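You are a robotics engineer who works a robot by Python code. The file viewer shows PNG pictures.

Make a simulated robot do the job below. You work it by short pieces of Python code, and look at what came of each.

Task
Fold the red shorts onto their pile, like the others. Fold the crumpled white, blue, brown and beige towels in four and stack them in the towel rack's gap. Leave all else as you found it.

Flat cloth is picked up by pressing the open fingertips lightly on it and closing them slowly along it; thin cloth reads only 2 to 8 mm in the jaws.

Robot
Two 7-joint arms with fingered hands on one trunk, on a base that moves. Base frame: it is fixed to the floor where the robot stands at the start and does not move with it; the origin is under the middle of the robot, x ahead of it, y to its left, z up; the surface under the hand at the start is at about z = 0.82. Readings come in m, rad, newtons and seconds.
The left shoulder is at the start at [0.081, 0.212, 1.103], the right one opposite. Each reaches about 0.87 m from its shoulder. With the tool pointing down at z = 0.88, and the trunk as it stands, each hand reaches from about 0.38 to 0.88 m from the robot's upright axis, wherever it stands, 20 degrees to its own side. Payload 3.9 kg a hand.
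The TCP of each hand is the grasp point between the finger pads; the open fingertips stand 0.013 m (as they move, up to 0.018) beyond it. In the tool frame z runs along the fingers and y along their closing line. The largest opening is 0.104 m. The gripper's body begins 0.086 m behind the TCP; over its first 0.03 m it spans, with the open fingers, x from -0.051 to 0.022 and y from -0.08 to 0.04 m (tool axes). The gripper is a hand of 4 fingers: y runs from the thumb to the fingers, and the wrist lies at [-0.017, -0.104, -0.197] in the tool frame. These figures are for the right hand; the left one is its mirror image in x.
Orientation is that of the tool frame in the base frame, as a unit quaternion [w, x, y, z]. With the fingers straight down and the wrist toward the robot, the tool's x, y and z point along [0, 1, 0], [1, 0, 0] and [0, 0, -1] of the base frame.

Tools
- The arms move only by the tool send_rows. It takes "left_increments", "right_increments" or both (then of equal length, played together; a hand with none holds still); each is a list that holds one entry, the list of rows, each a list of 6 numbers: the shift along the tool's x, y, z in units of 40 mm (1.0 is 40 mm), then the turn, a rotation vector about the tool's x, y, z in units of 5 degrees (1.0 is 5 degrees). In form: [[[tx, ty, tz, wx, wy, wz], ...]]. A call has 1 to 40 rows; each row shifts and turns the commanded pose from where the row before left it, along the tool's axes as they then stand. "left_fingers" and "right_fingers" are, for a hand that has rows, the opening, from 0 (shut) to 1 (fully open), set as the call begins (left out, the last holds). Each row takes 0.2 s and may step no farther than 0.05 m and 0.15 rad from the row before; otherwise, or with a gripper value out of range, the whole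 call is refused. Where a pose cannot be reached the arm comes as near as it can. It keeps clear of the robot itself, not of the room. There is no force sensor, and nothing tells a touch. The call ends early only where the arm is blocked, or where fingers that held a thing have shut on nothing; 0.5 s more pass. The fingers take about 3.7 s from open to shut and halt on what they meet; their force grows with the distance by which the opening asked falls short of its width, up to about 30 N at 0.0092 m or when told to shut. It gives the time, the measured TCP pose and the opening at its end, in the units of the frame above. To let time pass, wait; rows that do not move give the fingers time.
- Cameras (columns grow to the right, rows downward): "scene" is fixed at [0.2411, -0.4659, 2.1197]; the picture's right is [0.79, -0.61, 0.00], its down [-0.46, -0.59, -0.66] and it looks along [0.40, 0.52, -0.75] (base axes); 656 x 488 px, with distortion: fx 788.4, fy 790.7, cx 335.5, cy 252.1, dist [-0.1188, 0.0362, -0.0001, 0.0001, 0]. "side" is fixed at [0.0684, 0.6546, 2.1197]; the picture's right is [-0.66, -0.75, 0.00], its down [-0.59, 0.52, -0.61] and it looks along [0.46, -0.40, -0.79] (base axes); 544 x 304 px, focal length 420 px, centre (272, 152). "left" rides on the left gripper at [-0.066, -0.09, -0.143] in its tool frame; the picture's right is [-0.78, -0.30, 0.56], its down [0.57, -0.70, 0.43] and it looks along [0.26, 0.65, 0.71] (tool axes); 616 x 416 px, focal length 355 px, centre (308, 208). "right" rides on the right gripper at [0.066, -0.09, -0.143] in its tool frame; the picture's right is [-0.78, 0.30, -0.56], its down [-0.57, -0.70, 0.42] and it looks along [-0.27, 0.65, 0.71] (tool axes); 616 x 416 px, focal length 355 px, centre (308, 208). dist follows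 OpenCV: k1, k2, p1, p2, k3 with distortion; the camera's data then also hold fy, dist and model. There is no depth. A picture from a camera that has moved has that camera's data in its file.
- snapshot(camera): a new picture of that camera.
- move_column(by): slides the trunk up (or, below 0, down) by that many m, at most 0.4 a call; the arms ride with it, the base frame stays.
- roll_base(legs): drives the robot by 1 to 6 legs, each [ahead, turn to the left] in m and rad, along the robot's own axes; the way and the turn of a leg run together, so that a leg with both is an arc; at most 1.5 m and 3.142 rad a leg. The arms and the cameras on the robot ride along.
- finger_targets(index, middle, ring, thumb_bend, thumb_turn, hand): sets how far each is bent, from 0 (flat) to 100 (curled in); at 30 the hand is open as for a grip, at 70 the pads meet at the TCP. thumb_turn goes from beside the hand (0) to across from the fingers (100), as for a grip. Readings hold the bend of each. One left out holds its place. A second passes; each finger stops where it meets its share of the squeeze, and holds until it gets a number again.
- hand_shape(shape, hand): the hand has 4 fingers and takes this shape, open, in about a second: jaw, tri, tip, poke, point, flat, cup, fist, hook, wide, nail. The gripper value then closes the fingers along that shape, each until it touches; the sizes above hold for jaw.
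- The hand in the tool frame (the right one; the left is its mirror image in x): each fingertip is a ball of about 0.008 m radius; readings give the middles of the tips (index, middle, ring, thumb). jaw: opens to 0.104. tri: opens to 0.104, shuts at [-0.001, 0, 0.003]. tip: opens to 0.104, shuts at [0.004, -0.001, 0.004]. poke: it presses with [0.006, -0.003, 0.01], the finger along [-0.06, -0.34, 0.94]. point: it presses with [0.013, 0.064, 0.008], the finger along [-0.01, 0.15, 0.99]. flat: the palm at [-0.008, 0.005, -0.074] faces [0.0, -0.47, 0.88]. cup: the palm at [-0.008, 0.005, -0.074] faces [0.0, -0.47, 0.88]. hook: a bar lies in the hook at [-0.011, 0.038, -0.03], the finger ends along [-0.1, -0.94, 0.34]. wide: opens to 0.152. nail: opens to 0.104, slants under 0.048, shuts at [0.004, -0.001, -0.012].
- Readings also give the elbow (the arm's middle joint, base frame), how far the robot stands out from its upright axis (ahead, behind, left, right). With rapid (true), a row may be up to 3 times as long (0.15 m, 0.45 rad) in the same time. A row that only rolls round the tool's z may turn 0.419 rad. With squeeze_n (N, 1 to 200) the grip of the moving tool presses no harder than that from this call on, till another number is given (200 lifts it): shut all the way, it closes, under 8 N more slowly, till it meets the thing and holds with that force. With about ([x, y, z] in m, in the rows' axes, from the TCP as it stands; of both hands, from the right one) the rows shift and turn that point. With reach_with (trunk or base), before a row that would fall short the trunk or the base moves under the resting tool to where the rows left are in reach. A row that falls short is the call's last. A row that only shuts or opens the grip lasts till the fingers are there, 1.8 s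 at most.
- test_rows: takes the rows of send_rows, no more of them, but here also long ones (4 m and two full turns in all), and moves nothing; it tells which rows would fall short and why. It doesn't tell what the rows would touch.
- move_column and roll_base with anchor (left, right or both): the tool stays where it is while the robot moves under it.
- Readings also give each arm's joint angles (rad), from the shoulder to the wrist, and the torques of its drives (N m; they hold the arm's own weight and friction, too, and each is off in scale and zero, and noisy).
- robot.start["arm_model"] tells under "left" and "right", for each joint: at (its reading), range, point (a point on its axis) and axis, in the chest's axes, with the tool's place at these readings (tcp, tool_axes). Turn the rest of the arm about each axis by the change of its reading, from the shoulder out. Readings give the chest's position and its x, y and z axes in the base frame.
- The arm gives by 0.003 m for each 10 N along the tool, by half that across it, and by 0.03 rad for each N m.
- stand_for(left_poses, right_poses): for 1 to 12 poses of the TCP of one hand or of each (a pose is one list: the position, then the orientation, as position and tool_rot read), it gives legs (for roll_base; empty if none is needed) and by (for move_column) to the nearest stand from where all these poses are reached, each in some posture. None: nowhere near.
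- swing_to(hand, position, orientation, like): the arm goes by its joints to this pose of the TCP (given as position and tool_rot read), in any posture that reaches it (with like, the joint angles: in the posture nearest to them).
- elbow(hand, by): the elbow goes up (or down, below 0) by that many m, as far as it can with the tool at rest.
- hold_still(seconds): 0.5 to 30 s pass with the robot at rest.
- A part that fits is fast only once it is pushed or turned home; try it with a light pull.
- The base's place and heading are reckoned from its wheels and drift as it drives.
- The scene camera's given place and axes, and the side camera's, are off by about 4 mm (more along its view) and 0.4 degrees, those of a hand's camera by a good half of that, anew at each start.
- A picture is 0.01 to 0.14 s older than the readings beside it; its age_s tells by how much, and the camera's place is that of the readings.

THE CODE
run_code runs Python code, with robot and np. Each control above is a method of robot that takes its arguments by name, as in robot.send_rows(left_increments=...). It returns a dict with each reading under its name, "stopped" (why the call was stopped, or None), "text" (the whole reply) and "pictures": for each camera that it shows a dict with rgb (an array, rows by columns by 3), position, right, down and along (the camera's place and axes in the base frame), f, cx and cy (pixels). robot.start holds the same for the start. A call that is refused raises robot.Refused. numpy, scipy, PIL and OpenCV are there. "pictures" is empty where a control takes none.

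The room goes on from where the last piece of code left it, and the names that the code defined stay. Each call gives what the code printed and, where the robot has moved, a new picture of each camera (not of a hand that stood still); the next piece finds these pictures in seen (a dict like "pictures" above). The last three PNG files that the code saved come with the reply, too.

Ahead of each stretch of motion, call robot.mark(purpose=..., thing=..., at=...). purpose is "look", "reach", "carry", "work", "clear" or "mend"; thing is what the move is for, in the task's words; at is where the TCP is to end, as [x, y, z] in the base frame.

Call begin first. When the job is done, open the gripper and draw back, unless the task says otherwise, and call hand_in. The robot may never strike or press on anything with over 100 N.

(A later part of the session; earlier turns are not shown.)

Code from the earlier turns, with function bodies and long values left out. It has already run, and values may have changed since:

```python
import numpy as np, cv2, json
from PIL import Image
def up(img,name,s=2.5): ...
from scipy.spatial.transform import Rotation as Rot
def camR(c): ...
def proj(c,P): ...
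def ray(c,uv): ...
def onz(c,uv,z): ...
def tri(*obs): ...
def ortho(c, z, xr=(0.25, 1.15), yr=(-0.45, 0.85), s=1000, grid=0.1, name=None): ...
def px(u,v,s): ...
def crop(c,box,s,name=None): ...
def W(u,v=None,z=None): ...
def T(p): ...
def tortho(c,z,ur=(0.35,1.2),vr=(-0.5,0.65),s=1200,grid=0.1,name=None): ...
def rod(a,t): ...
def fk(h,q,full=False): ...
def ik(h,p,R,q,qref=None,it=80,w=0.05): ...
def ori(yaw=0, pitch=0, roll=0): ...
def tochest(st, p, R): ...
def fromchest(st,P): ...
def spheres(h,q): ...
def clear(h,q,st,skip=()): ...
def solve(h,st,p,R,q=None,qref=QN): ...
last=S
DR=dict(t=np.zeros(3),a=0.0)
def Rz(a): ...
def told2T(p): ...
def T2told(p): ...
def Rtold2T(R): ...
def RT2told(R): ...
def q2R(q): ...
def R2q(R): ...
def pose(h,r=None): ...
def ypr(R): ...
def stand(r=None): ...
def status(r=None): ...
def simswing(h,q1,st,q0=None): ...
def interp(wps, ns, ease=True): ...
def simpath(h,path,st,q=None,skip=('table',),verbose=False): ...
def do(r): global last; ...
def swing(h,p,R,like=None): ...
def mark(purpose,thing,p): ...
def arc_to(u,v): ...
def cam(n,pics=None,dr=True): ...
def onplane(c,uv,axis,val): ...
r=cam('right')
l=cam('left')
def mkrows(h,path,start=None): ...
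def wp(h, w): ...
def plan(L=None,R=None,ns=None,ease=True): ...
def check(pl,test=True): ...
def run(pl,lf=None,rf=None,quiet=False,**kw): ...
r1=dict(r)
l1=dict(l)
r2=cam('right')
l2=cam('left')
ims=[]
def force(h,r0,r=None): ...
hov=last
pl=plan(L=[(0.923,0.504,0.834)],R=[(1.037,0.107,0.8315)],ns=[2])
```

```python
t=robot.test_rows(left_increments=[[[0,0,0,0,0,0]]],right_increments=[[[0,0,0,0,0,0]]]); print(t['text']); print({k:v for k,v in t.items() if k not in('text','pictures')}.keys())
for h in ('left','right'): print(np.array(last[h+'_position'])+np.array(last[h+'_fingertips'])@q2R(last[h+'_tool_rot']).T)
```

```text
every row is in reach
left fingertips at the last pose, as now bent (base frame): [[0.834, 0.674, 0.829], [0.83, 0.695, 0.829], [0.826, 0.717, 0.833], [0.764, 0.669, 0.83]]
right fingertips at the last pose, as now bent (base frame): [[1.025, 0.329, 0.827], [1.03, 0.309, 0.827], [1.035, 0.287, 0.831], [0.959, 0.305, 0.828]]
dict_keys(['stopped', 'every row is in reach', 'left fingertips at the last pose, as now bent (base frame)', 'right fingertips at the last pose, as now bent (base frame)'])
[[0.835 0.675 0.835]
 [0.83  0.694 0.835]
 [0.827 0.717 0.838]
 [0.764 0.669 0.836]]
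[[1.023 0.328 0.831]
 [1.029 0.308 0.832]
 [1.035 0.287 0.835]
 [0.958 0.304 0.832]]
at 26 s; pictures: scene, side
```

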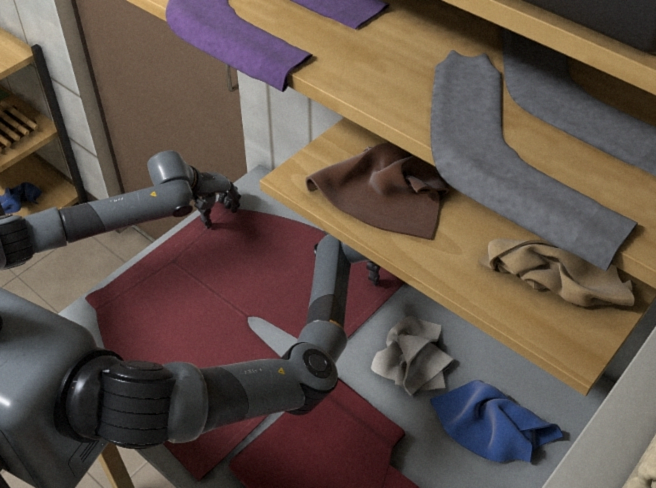

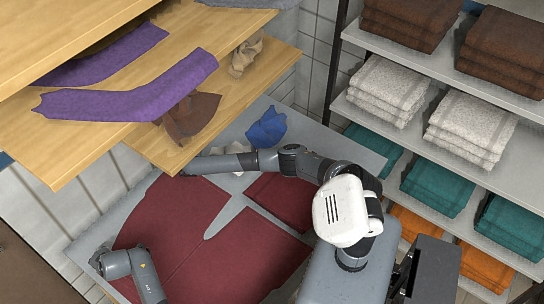

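```python
CMD={}
def sync(test=True):
    if test: t=robot.test_rows(left_increments=[[[0]*6]],right_increments=[[[0]*6]])
    for h in ('left','right'):
        p=np.array(last[h+'_position']); R=q2R(last[h+'_tool_rot'])
        if test:
            d=(np.array(t[h+' fingertips at the last pose, as now bent (base frame)'])-(p+np.array(last[h+'_fingertips'])@R.T)).mean(0); p=p+d
        CMD[h]=(p,R)
def cpose(h): return told2T(CMD[h][0]),Rtold2T(CMD[h][1])
def mkrows(h,path,start=None):
    p,R=start or cpose(h); rows=[]
    for p1,R1 in path:
        rows.append([float(a) for a in np.r_[R.T@(p1-p)/0.04,Rot.from_matrix(R.T@R1).as_rotvec()/np.radians(5)]]); p,R=p1,R1
    return rows
def plan(L=None,R=None,ns=None,ease=True,step=0.03):
    out={}
    if ns is None:
        n=len(L or R); ns=np.ones(n,int)
        for h,ws in (('left',L),('right',R)):
            if ws:
                pts=[cpose(h)]+[wp(h,w) for w in ws]
                for i in range(n):
                    d=np.linalg.norm(pts[i+1][0]-pts[i][0]); a=Rot.from_matrix(pts[i][1].T@pts[i+1][1]).magnitude()
                    ns[i]=max(ns[i],int(np.ceil(d/step)),int(np.ceil(a/0.095)),2)
    for h,ws in (('left',L),('right',R)):
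        if ws: out[h]=interp([cpose(h)]+[wp(h,w) for w in ws],ns,ease)
    return out
def run(pl,lf=None,rf=None,quiet=False,**kw):
    a={h+'_increments':[mkrows(h,p)] for h,p in pl.items()}
    if lf is not None: a['left_fingers']=float(lf)
    if rf is not None: a['right_fingers']=float(rf)
    r=do(robot.send_rows(**a,**kw))
    if r.get('stopped'): sync()
    else:
        for h,p in pl.items(): CMD[h]=(T2told(p[-1][0]),RT2told(p[-1][1]))
    if not quiet or r.get('stopped'):
        print('t',r['clock'],'stopped',r.get('stopped'))
        for h,p in pl.items():
            P,Rr=pose(h); print(' ',h,P.round(4),'err',((P-p[-1][0])*1000).round(1),'ypr',ypr(Rr).round(1),'w',r[h+'_width'],'bend',r[h+'_bend'],'clr',clear(h,np.array(r[h+'_joint angles']),stand(),('table',))[:2])
    return r
def roll(legs,**kw):
    r=do(robot.roll_base(legs=[[float(a),float(b)] for a,b in legs],**kw)); sync(); status(); return r
def column(by,**kw):
    r=do(robot.move_column(by=float(by),**kw)); sync(); status(); return r
sync(); print(cpose('left')[0],cpose('right')[0])
mark('work','red shorts',(1.012,0.107,0.833))
pl=plan(L=[(0.920,0.504,0.8355),(0.899,0.504,0.8355),(0.899,0.504,0.8355)],R=[(1.034,0.107,0.8325),(1.013,0.107,0.8325),(1.013,0.107,0.8325)],ns=[1,8,2],ease=False)
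run(pl,lf=0,rf=0)
for h in ('left','right'): print(force(h,hov),last[h+'_fingertips'])
```

```text
[0.923 0.504 0.833] [1.037 0.107 0.831]
t 28.4 stopped None
  left [0.9   0.503 0.84 ] err [ 1.  -1.2  4.6] ypr [-0.1  0.2 -0. ] w 0.0 bend [67.0, 70.0, 71.0, 70.0, 100.0] clr (np.float64(0.158), 'wall')
  right [1.014 0.108 0.837] err [0.5 1.  4.2] ypr [-0.  -0.1  0.3] w 0.0 bend [69.0, 71.0, 72.0, 67.0, 100.0] clr (np.float64(0.045), 'wall')
(array([-0.8, -1. ,  8.1]), array([-4.58,  0.  , -2.1 , -2.9 ,  0.57, -1.33, -0.22])) [[-0.0066, 0.0063, 0.0052], [0.0112, 0.0057, 0.0049], [0.0294, 0.0011, 0.0011], [-0.0002, -0.0156, 0.0039]]
(array([0.1, 0.5, 8. ]), array([-5.28, -1.58, -1.99, -2.18,  0.78, -1.07, -0.32])) [[0.0063, 0.0035, 0.005], [-0.0113, 0.0027, 0.0031], [-0.029, -0.0001, 0.0004], [0.0001, -0.0165, 0.0034]]
at 28 s; pictures: scene, right, left, side
```

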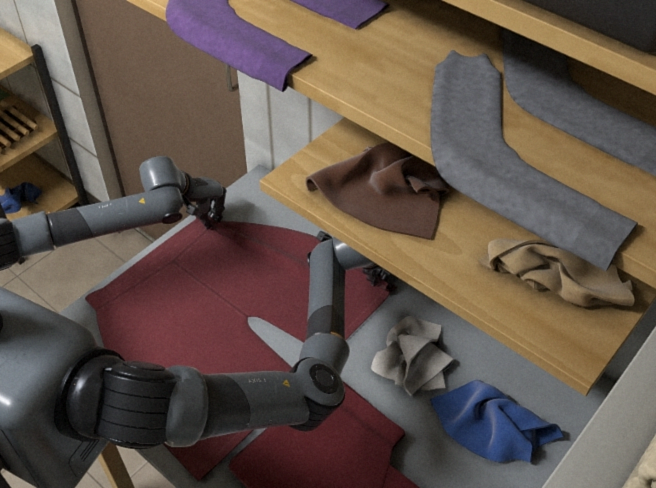

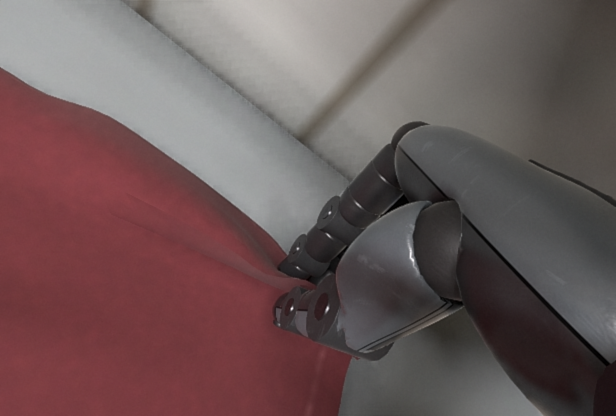

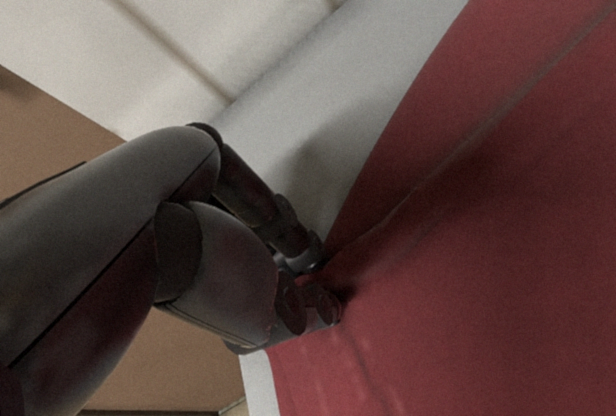

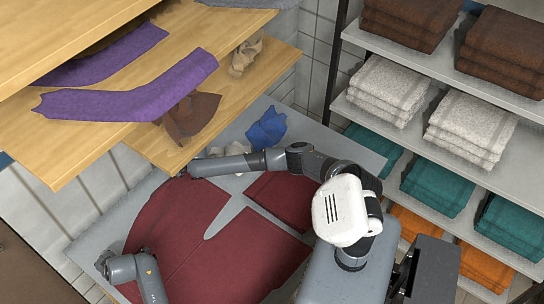

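```python
mark('work','red shorts',(0.53,0.107,0.85))
pl=plan(L=[(0.885,0.504,0.858,0,3),(0.84,0.504,0.895,0,10)],R=[(0.985,0.107,0.858,0,5),(0.875,0.107,0.895,0,15)],ns=[3,5])
check(pl,False)
run(pl)
for h in ('left','right'): print(last[h+'_fingertips'])
```

```text
left 8 rows; max step 0.014 0.030 (array([ 0.556,  0.695, -0.771,  1.752,  0.351, -0.993,  0.765]), np.float64(0.0001), (np.float64(0.163), 'wall', 19, 0))
right 8 rows; max step 0.029 0.042 (array([ 0.229,  0.973, -0.644,  1.998,  0.046, -1.102,  1.256]), np.float64(0.0), (np.float64(0.023), 'low', 15, 4))
t 30.8 stopped None
  left [0.841 0.504 0.896] err [1.1 0.1 0.8] ypr [ 0.1  9.7 -0.1] w 0.0 bend [68.0, 70.0, 71.0, 69.0, 100.0] clr (np.float64(0.205), 'low')
  right [0.875 0.107 0.896] err [-0.   0.5  0.8] ypr [ 0.1 14.6  0.1] w 0.0 bend [69.0, 71.0, 72.0, 70.0, 100.0] clr (np.float64(0.06), 'low')
[[-0.007, 0.0051, 0.0053], [0.0113, 0.0068, 0.004], [0.0294, 0.0011, 0.0011], [0.0008, -0.0112, 0.0024]]
[[0.0064, 0.0052, 0.0055], [-0.0112, 0.0044, 0.0042], [-0.029, -0.0001, 0.0004], [-0.0004, -0.0092, 0.0033]]
at 31 s; pictures: scene, right, left, side
```

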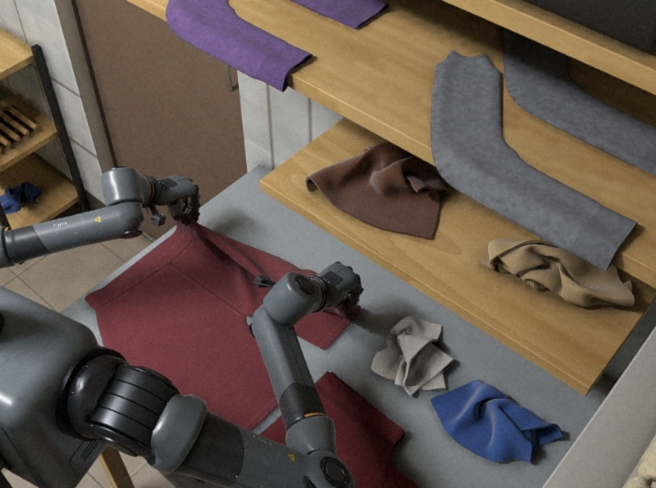

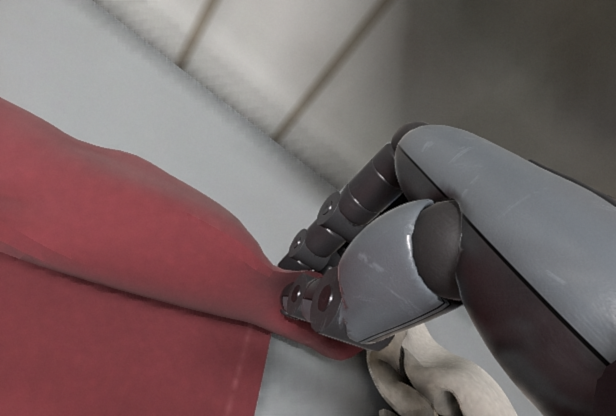

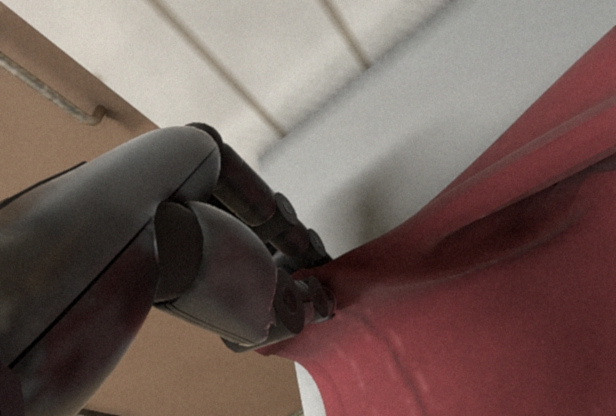

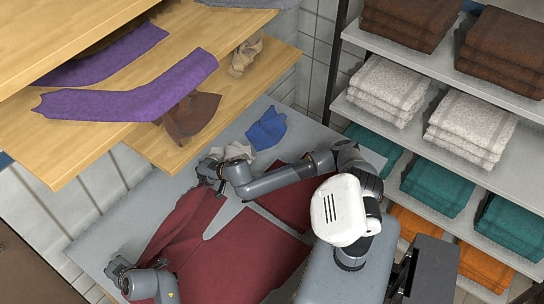

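```python
crop(seen['scene'],(100,170,420,400),4.5,'a.png'); crop(seen['right'],(0,80,460,416),3,'b.png'); crop(seen['left'],(200,0,616,416),3,'c.png')
```

```text
at 31 s; pictures: a.png, b.png, c.png
```

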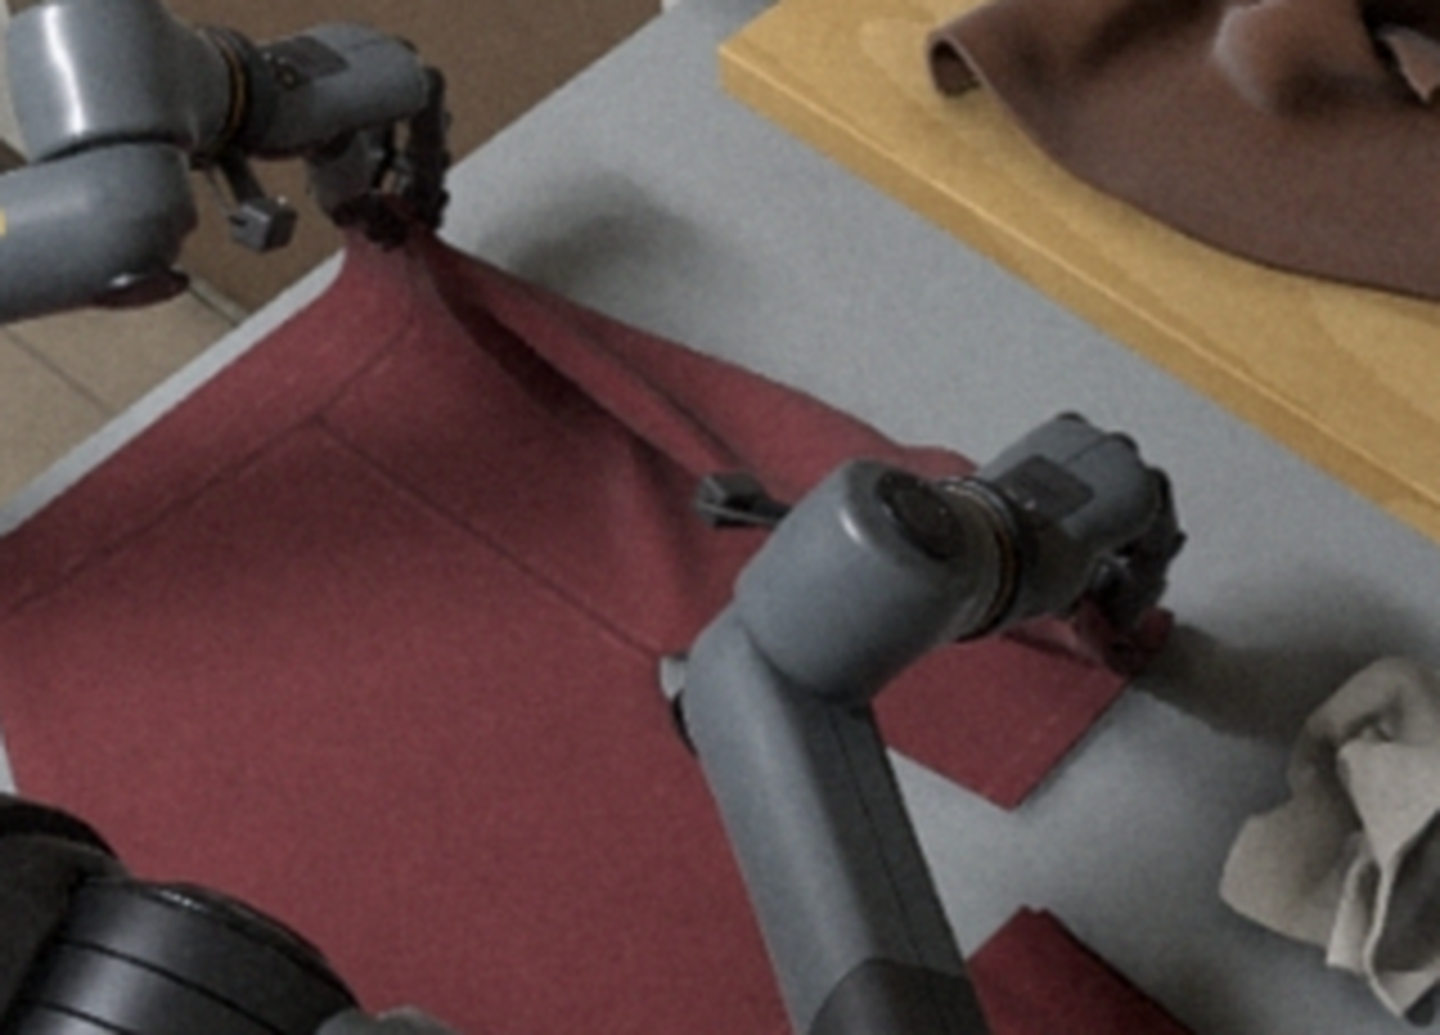

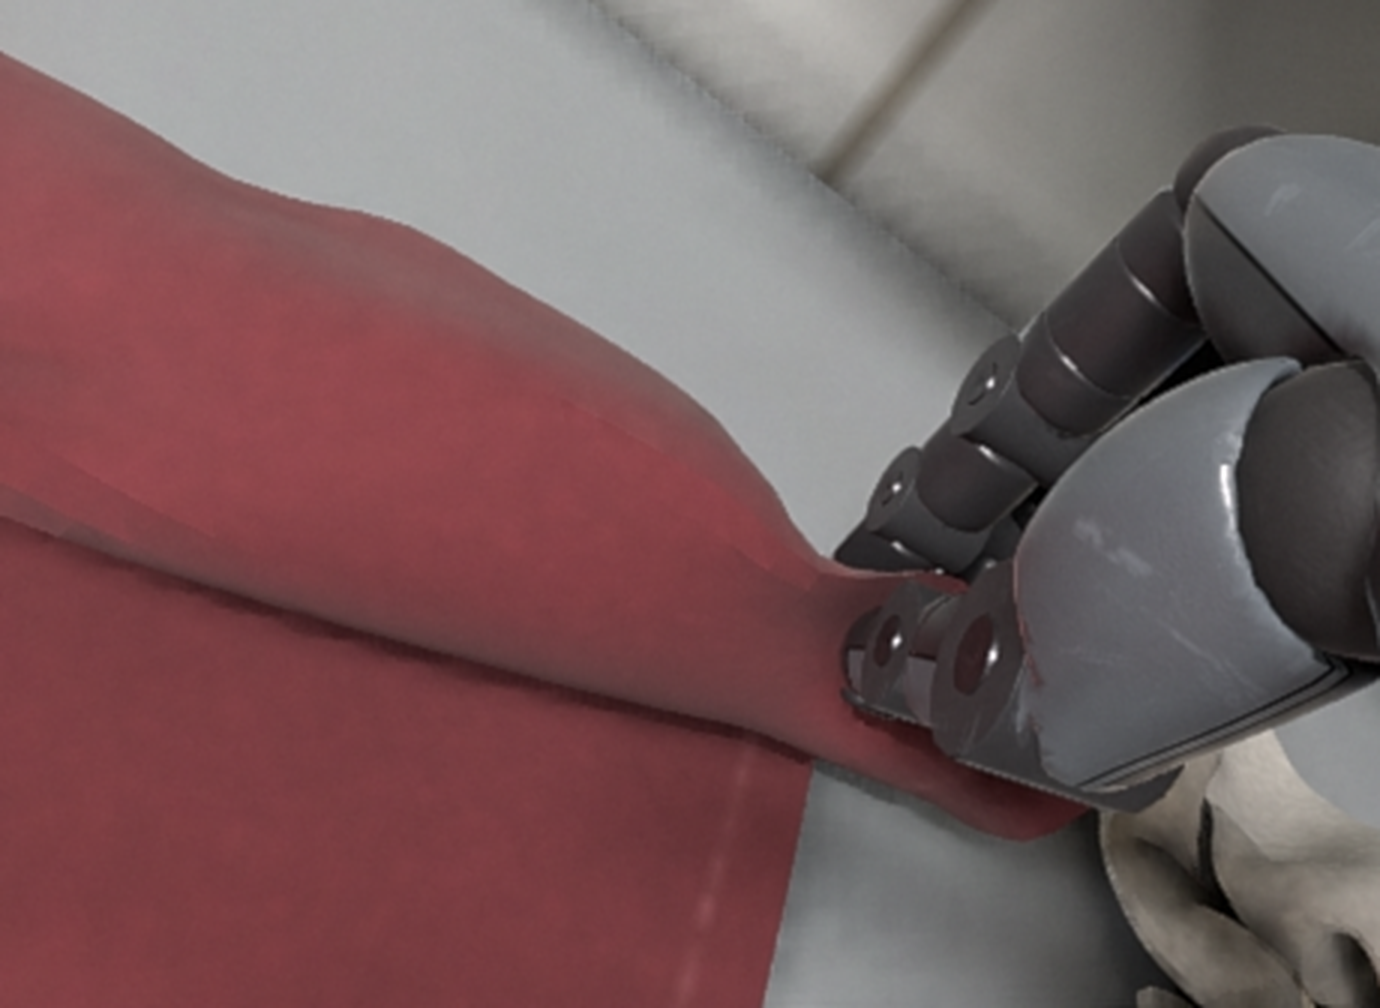

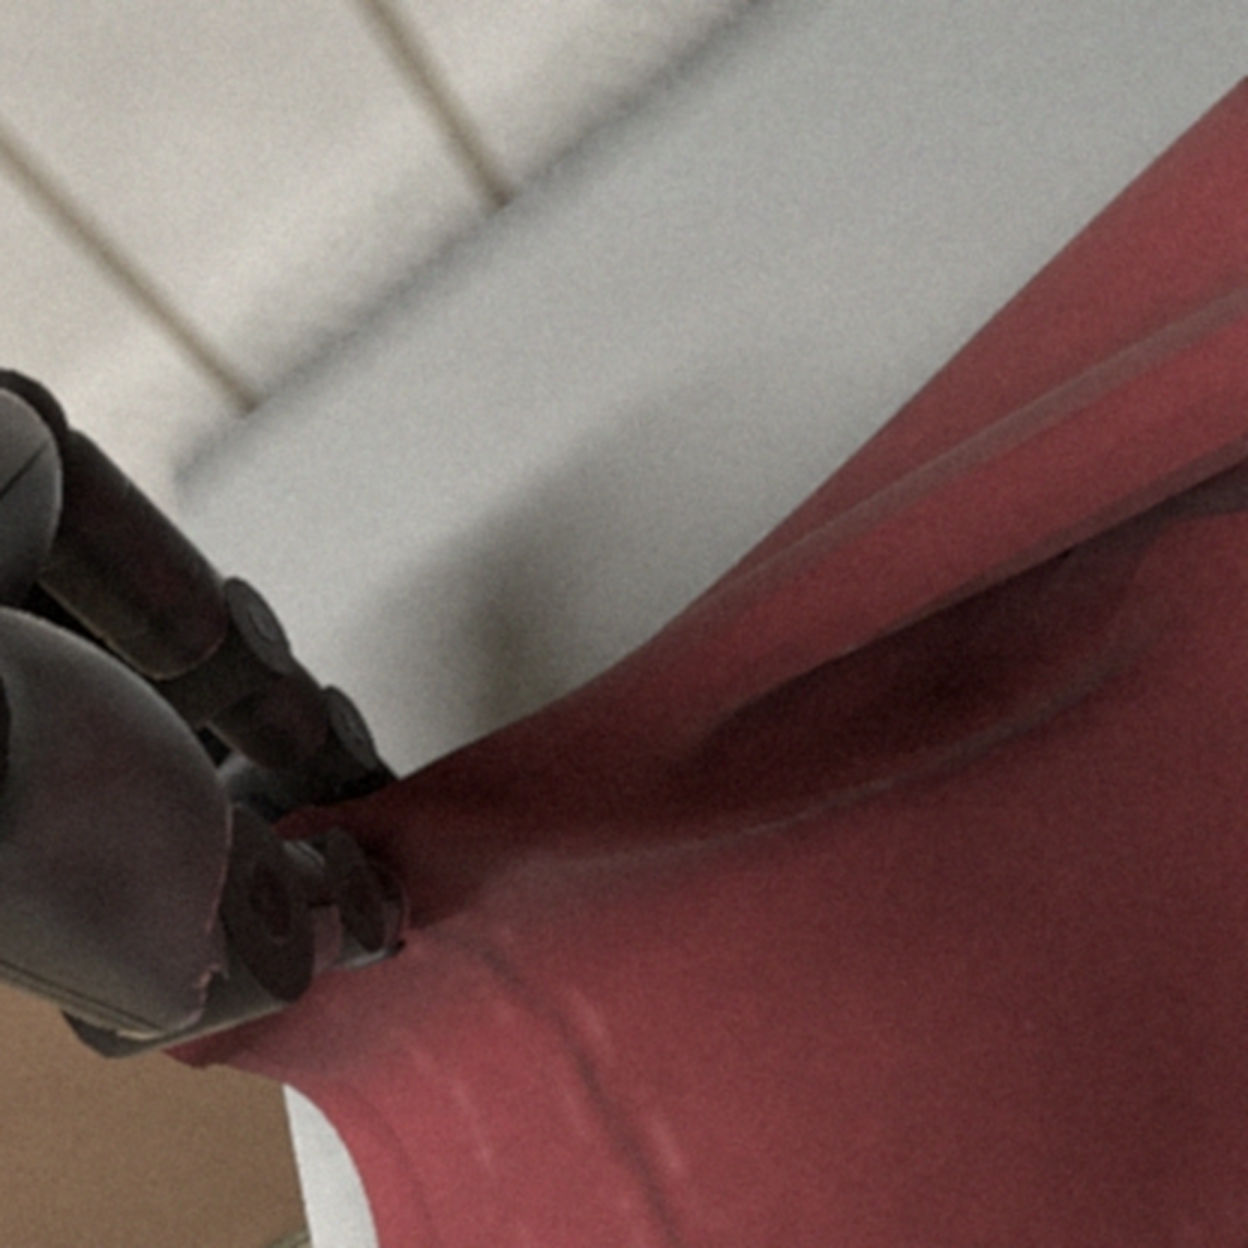

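```python
pl=plan(L=[(0.765,0.504,0.945,0,15)],R=[(0.775,0.107,1.01,0,25)],ns=[6])
check(pl,False)
run(pl)
if not last['stopped']: roll([[-0.2,0]],anchor='both')
```

```text
left 6 rows; max step 0.019 0.019 (array([ 0.339,  0.852, -0.664,  2.14 ,  0.253, -1.068,  0.839]), np.float64(0.0001), (np.float64(0.209), 'low', 21, 0))
right 6 rows; max step 0.033 0.037 (array([-0.039,  1.11 , -0.464,  2.483, -0.125, -1.328,  1.316]), np.float64(0.0154), (np.float64(0.043), 'low', 20, 4))
t 32.7 stopped None
  left [0.766 0.503 0.946] err [ 1.1 -0.5  1.1] ypr [ 0.1 14.5  0. ] w 0.0 bend [68.0, 70.0, 71.0, 69.0, 100.0] clr (np.float64(0.236), 'low')
  right [0.776 0.108 1.011] err [1.  0.6 1.2] ypr [ 0.3 24.6 -0.4] w 0.0 bend [69.0, 71.0, 72.0, 70.0, 100.0] clr (np.float64(0.039), 'low')
t 37.6 stopped None stand [ 0.043  0.187 13.691  1.216] out [0.82, 0.24, 0.41, 0.49]
  left [0.766 0.504 0.946] ypr [ 0.  14.6  0.1] w 0.0 bend [68.0, 70.0, 71.0, 69.0, 100.0] q [ 0.87  0.58 -0.76  1.28  0.55 -0.82  0.57] clr (np.float64(0.237), 'low', 21)
  right [0.776 0.108 1.011] ypr [-0.1 24.5 -0.2] w 0.0 bend [69.0, 71.0, 72.0, 70.0, 100.0] q [ 0.56  0.85 -0.64  1.82  0.07 -1.17  1.15] clr (np.float64(0.039), 'low', 19)
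at 38 s; pictures: scene, right, left, side
```

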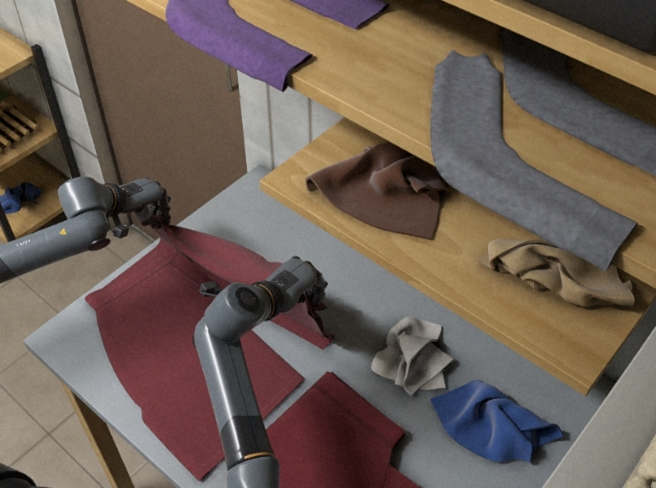

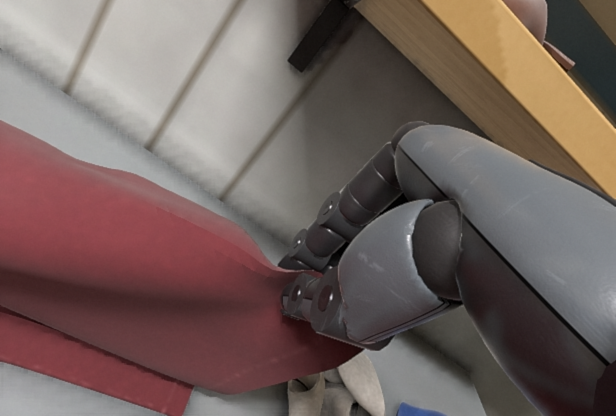

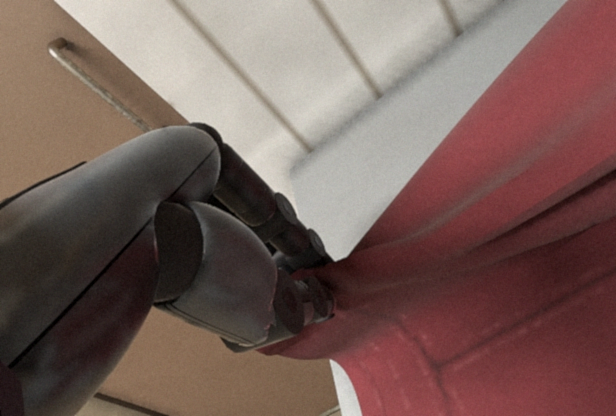

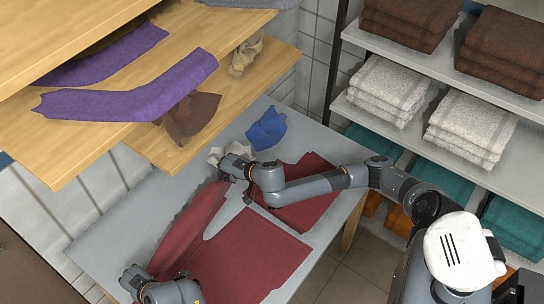

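```python
pl=plan(L=[(0.70,0.504,0.925,0,15),(0.64,0.504,0.865,0,10)],R=[(0.645,0.107,0.98,0,20),(0.525,0.107,0.87,0,10)],ns=[4,5])
check(pl,False)
run(pl)
def views(z=0.83,ur=(0.38,0.9),vr=(-0.05,0.62),s=1150,grid=0.05,name='a.png',cams=('scene','side'),pics=None):
    ims=[ortho(cam(n,pics),z,ur,vr,s,grid) for n in cams]
    im=np.hstack(ims) if len(ims)<=2 else np.vstack([np.hstack(ims[:2]),np.hstack((ims[2:]+[ims[0]*0])[:2])])
    Image.fromarray(im).save(name)
def fresh(names=('scene','side','left','right')):
    global seen
    seen=dict(seen)
    for n in names: seen[n]=robot.snapshot(camera=n)['pictures'][n]
fresh(); views(cams=('scene','side','left','right'))
```

```text
left 9 rows; max step 0.021 0.025 (array([ 0.492,  0.756, -0.742,  1.706,  0.391, -0.872,  0.705]), np.float64(0.0001), (np.float64(0.246), 'low', 21, 0))
right 9 rows; max step 0.040 0.043 (array([ 0.002,  0.927, -0.804,  2.337, -0.209, -1.366,  1.373]), np.float64(0.0), (np.float64(0.06), 'low', 20, 0))
t 40.3 stopped None
  left [0.639 0.503 0.865] err [-1.  -0.9  0.1] ypr [-0.1 10.2 -0. ] w 0.0 bend [69.0, 70.0, 71.0, 69.0, 100.0] clr (np.float64(0.326), 'low')
  right [0.524 0.108 0.869] err [-0.5  1.3 -0.6] ypr [-0.3 10.2  0. ] w 0.0 bend [69.0, 71.0, 72.0, 70.0, 100.0] clr (np.float64(0.242), 'rack1')
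at 40 s; pictures: scene, right, left, side, a.png
```

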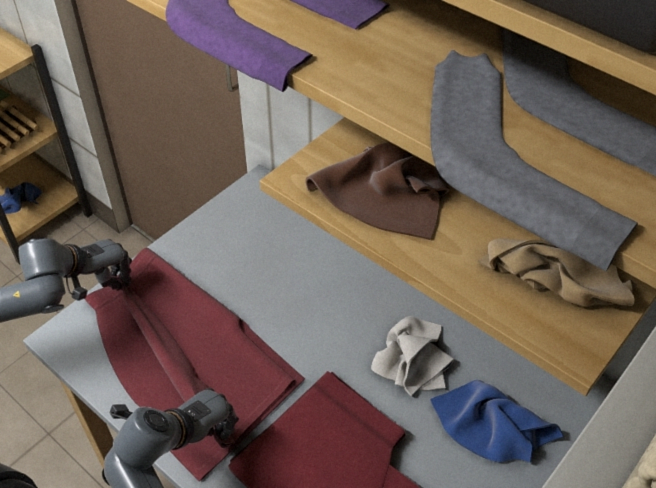

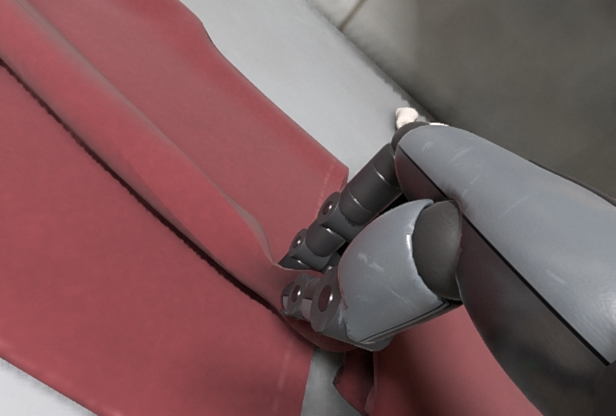

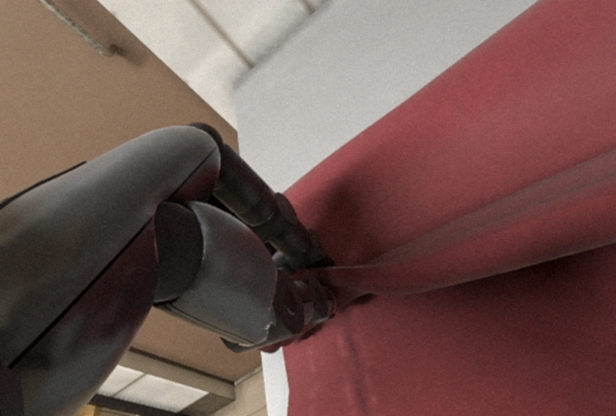

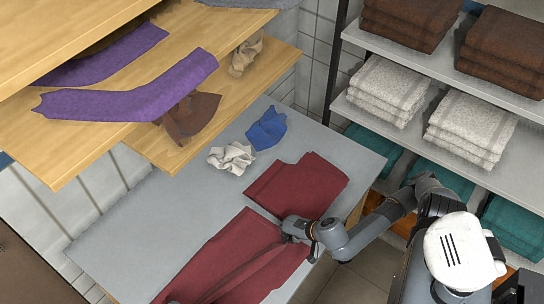

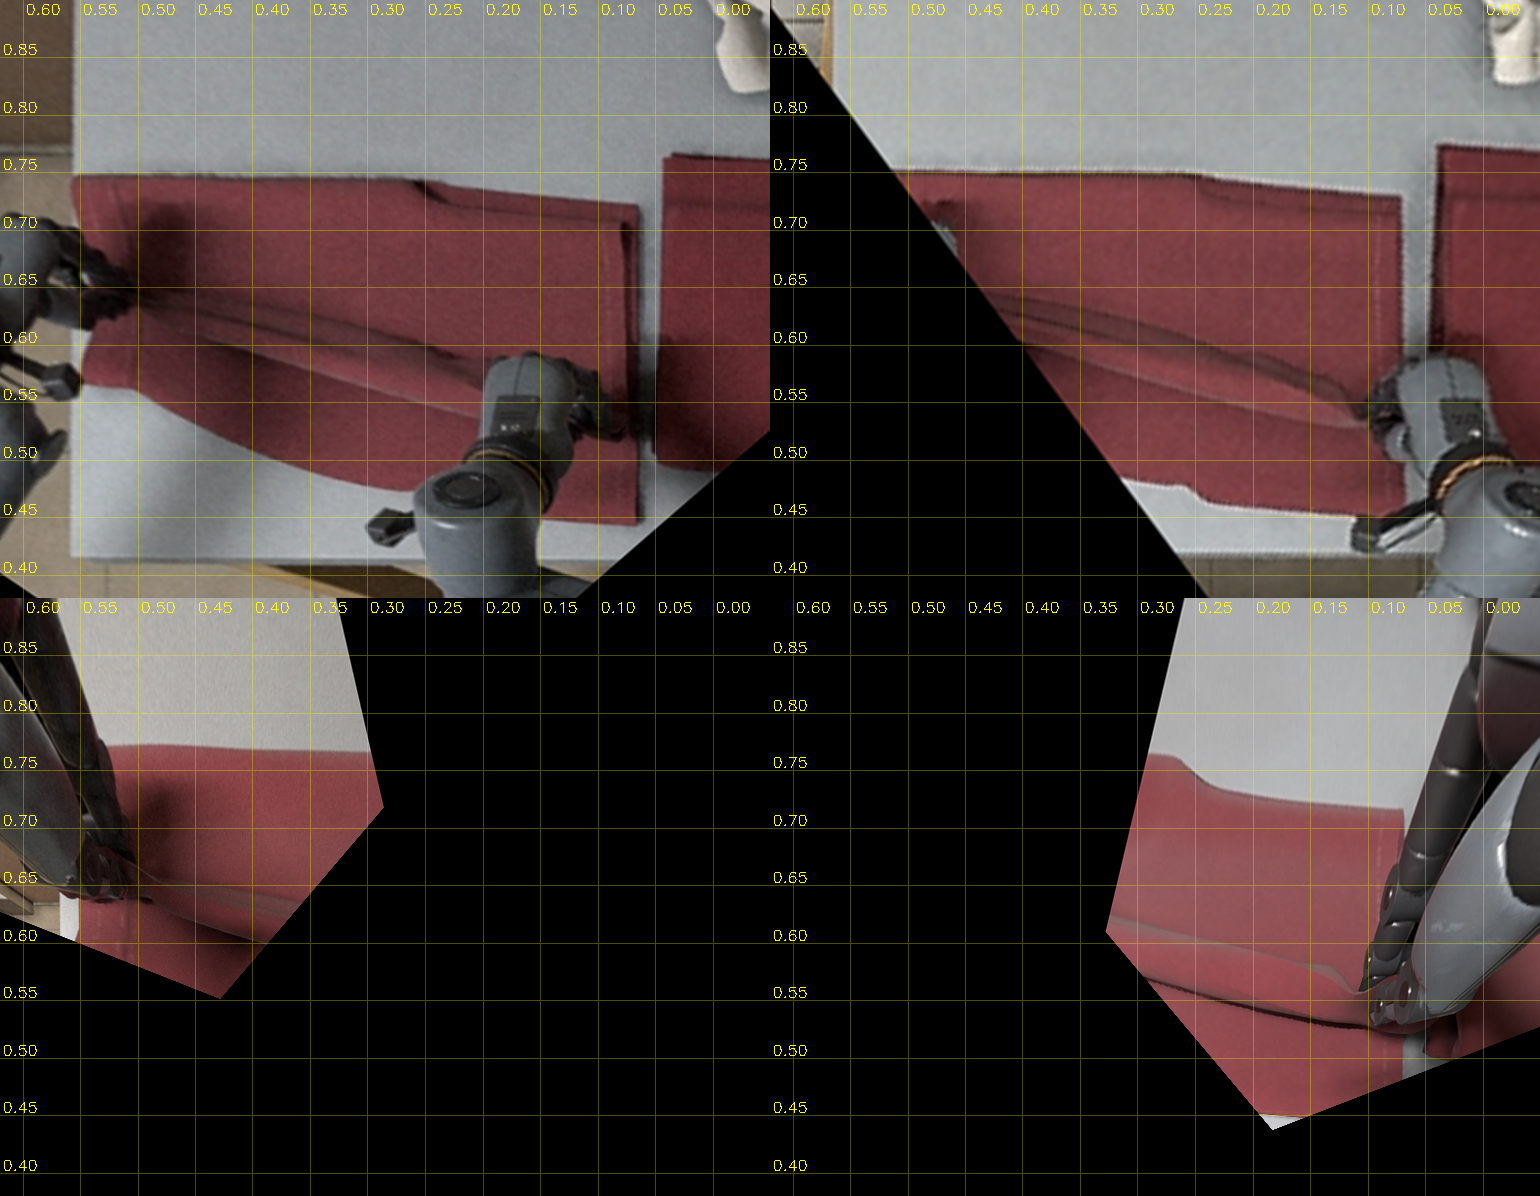

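```python
pl=plan(L=[(0.645,0.504,0.852,0,8)],R=[(0.529,0.104,0.852,0,8)],ns=[2]); run(pl,quiet=True)
mark('clear','red shorts',(0.50,0.11,0.91))
pl=plan(L=[(0.63,0.504,0.853,0,8),(0.615,0.50,0.915,0,5)],R=[(0.514,0.104,0.853,0,8),(0.50,0.11,0.915,0,5)],ns=[5,4]); run(pl,lf=0.45,rf=0.45)
fresh(); views(cams=('scene','side','left','right'))
```

```text
t 43.5 stopped None
  left [0.615 0.5   0.915] err [-0.3  0.3  0.4] ypr [ 0.   4.9 -0. ] w 0.0476 bend [52.0, 52.0, 52.0, 51.0, 100.0] clr (np.float64(0.31), 'low')
  right [0.499 0.111 0.915] err [-0.6  0.5 -0.1] ypr [ 0.   5.3 -0.2] w 0.0464 bend [52.0, 52.0, 52.0, 52.0, 100.0] clr (np.float64(0.244), 'rack1')
at 43 s; pictures: scene, right, left, side, a.png
```

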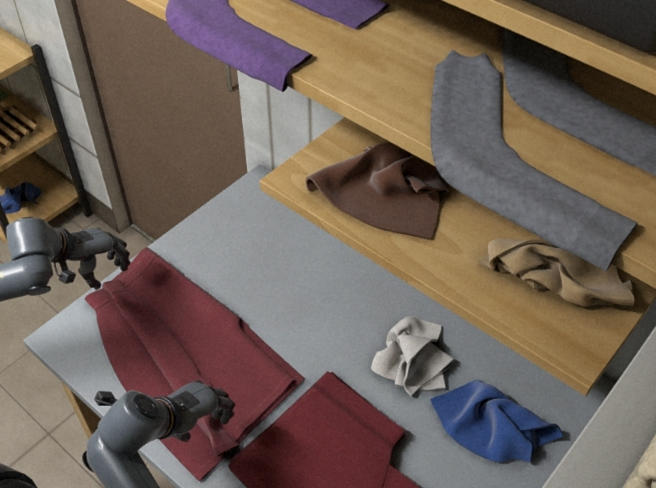

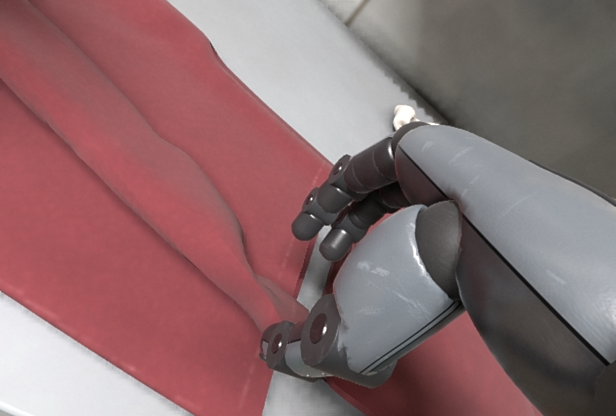

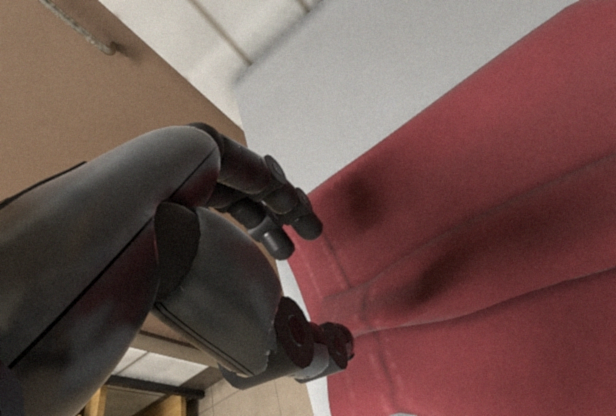

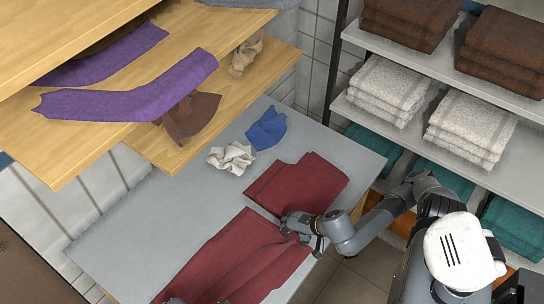

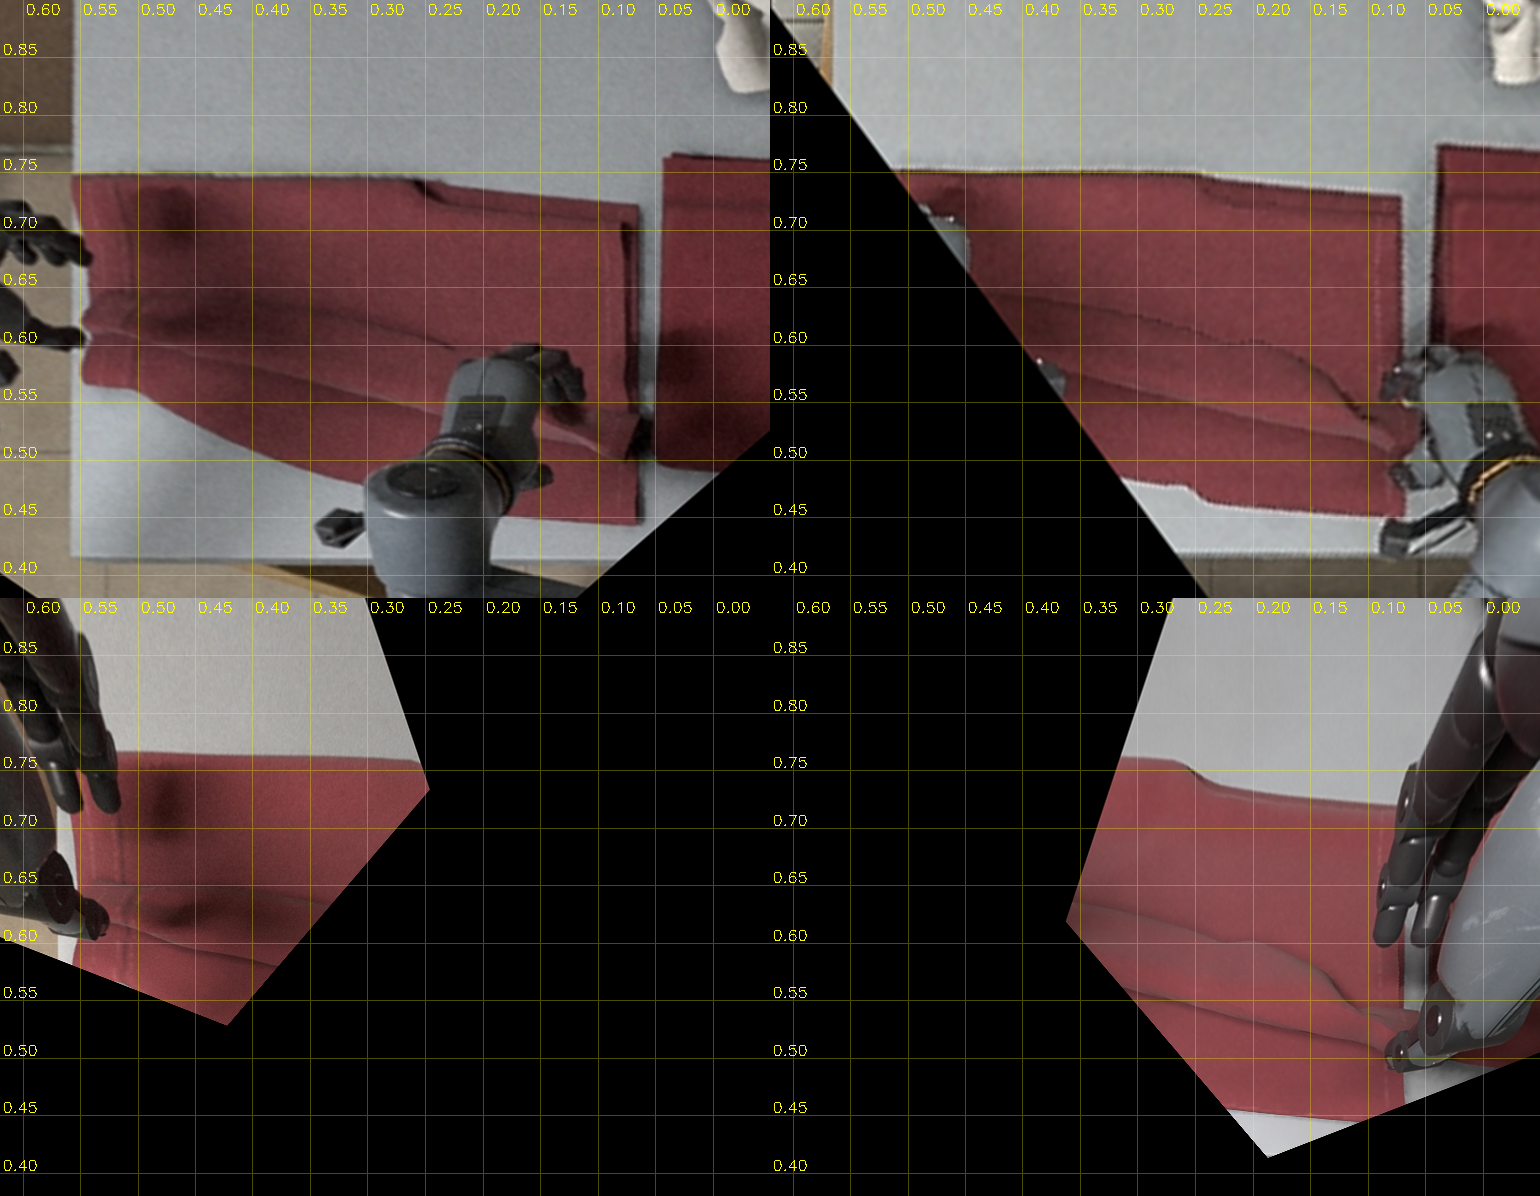

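```python
mark('work','red shorts',(0.42,0.20,0.847))
pl=plan(L=[(0.635,0.425,0.885,0,0),(0.628,0.41,0.849,0,-3),(0.55,0.41,0.849,0,-3),(0.47,0.41,0.848,0,-3),(0.46,0.41,0.875,0,0)],
        R=[(0.585,0.19,0.885,0,0),(0.583,0.20,0.846,0,-3),(0.505,0.20,0.846,0,-3),(0.425,0.20,0.845,0,-3),(0.42,0.20,0.875,0,0)],ns=[4,3,5,5,2])
check(pl)
run(pl)
fresh(); views(cams=('scene','side','left','right'))
```

```text
left 19 rows; max step 0.025 0.028 (array([ 0.225,  0.903, -0.829,  2.321,  0.238, -1.268,  0.945]), np.float64(0.0001), (np.float64(0.264), 'low', 20, 3))
right 19 rows; max step 0.039 0.028 (array([ 0.167,  0.645, -1.119,  2.389, -0.233, -1.785,  1.425]), np.float64(0.0002), (np.float64(0.244), 'low', 18, 3))
every row is in reach
left fingertips at the last pose, as now bent (base frame): [[0.398, 0.484, 0.871], [0.394, 0.505, 0.871], [0.389, 0.526, 0.875], [0.335, 0.481, 0.872]]
right fingertips at the last pose, as now bent (base frame): [[0.399, 0.29, 0.87], [0.403, 0.27, 0.87], [0.408, 0.249, 0.874], [0.339, 0.267, 0.871]]
t 47.8 stopped None
  left [0.46  0.411 0.875] err [-0.4  0.7  0.1] ypr [ 0.1 -0.1  0.2] w 0.0476 bend [52.0, 52.0, 52.0, 51.0, 100.0] clr (np.float64(0.384), 'low')
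  right [0.42  0.2   0.874] err [ 0.3  0.4 -0.6] ypr [ 0.1  0.2 -0. ] w 0.0464 bend [52.0, 52.0, 52.0, 52.0, 100.0] clr (np.float64(0.291), 'rack1')
at 48 s; pictures: scene, right, left, side, a.png
```

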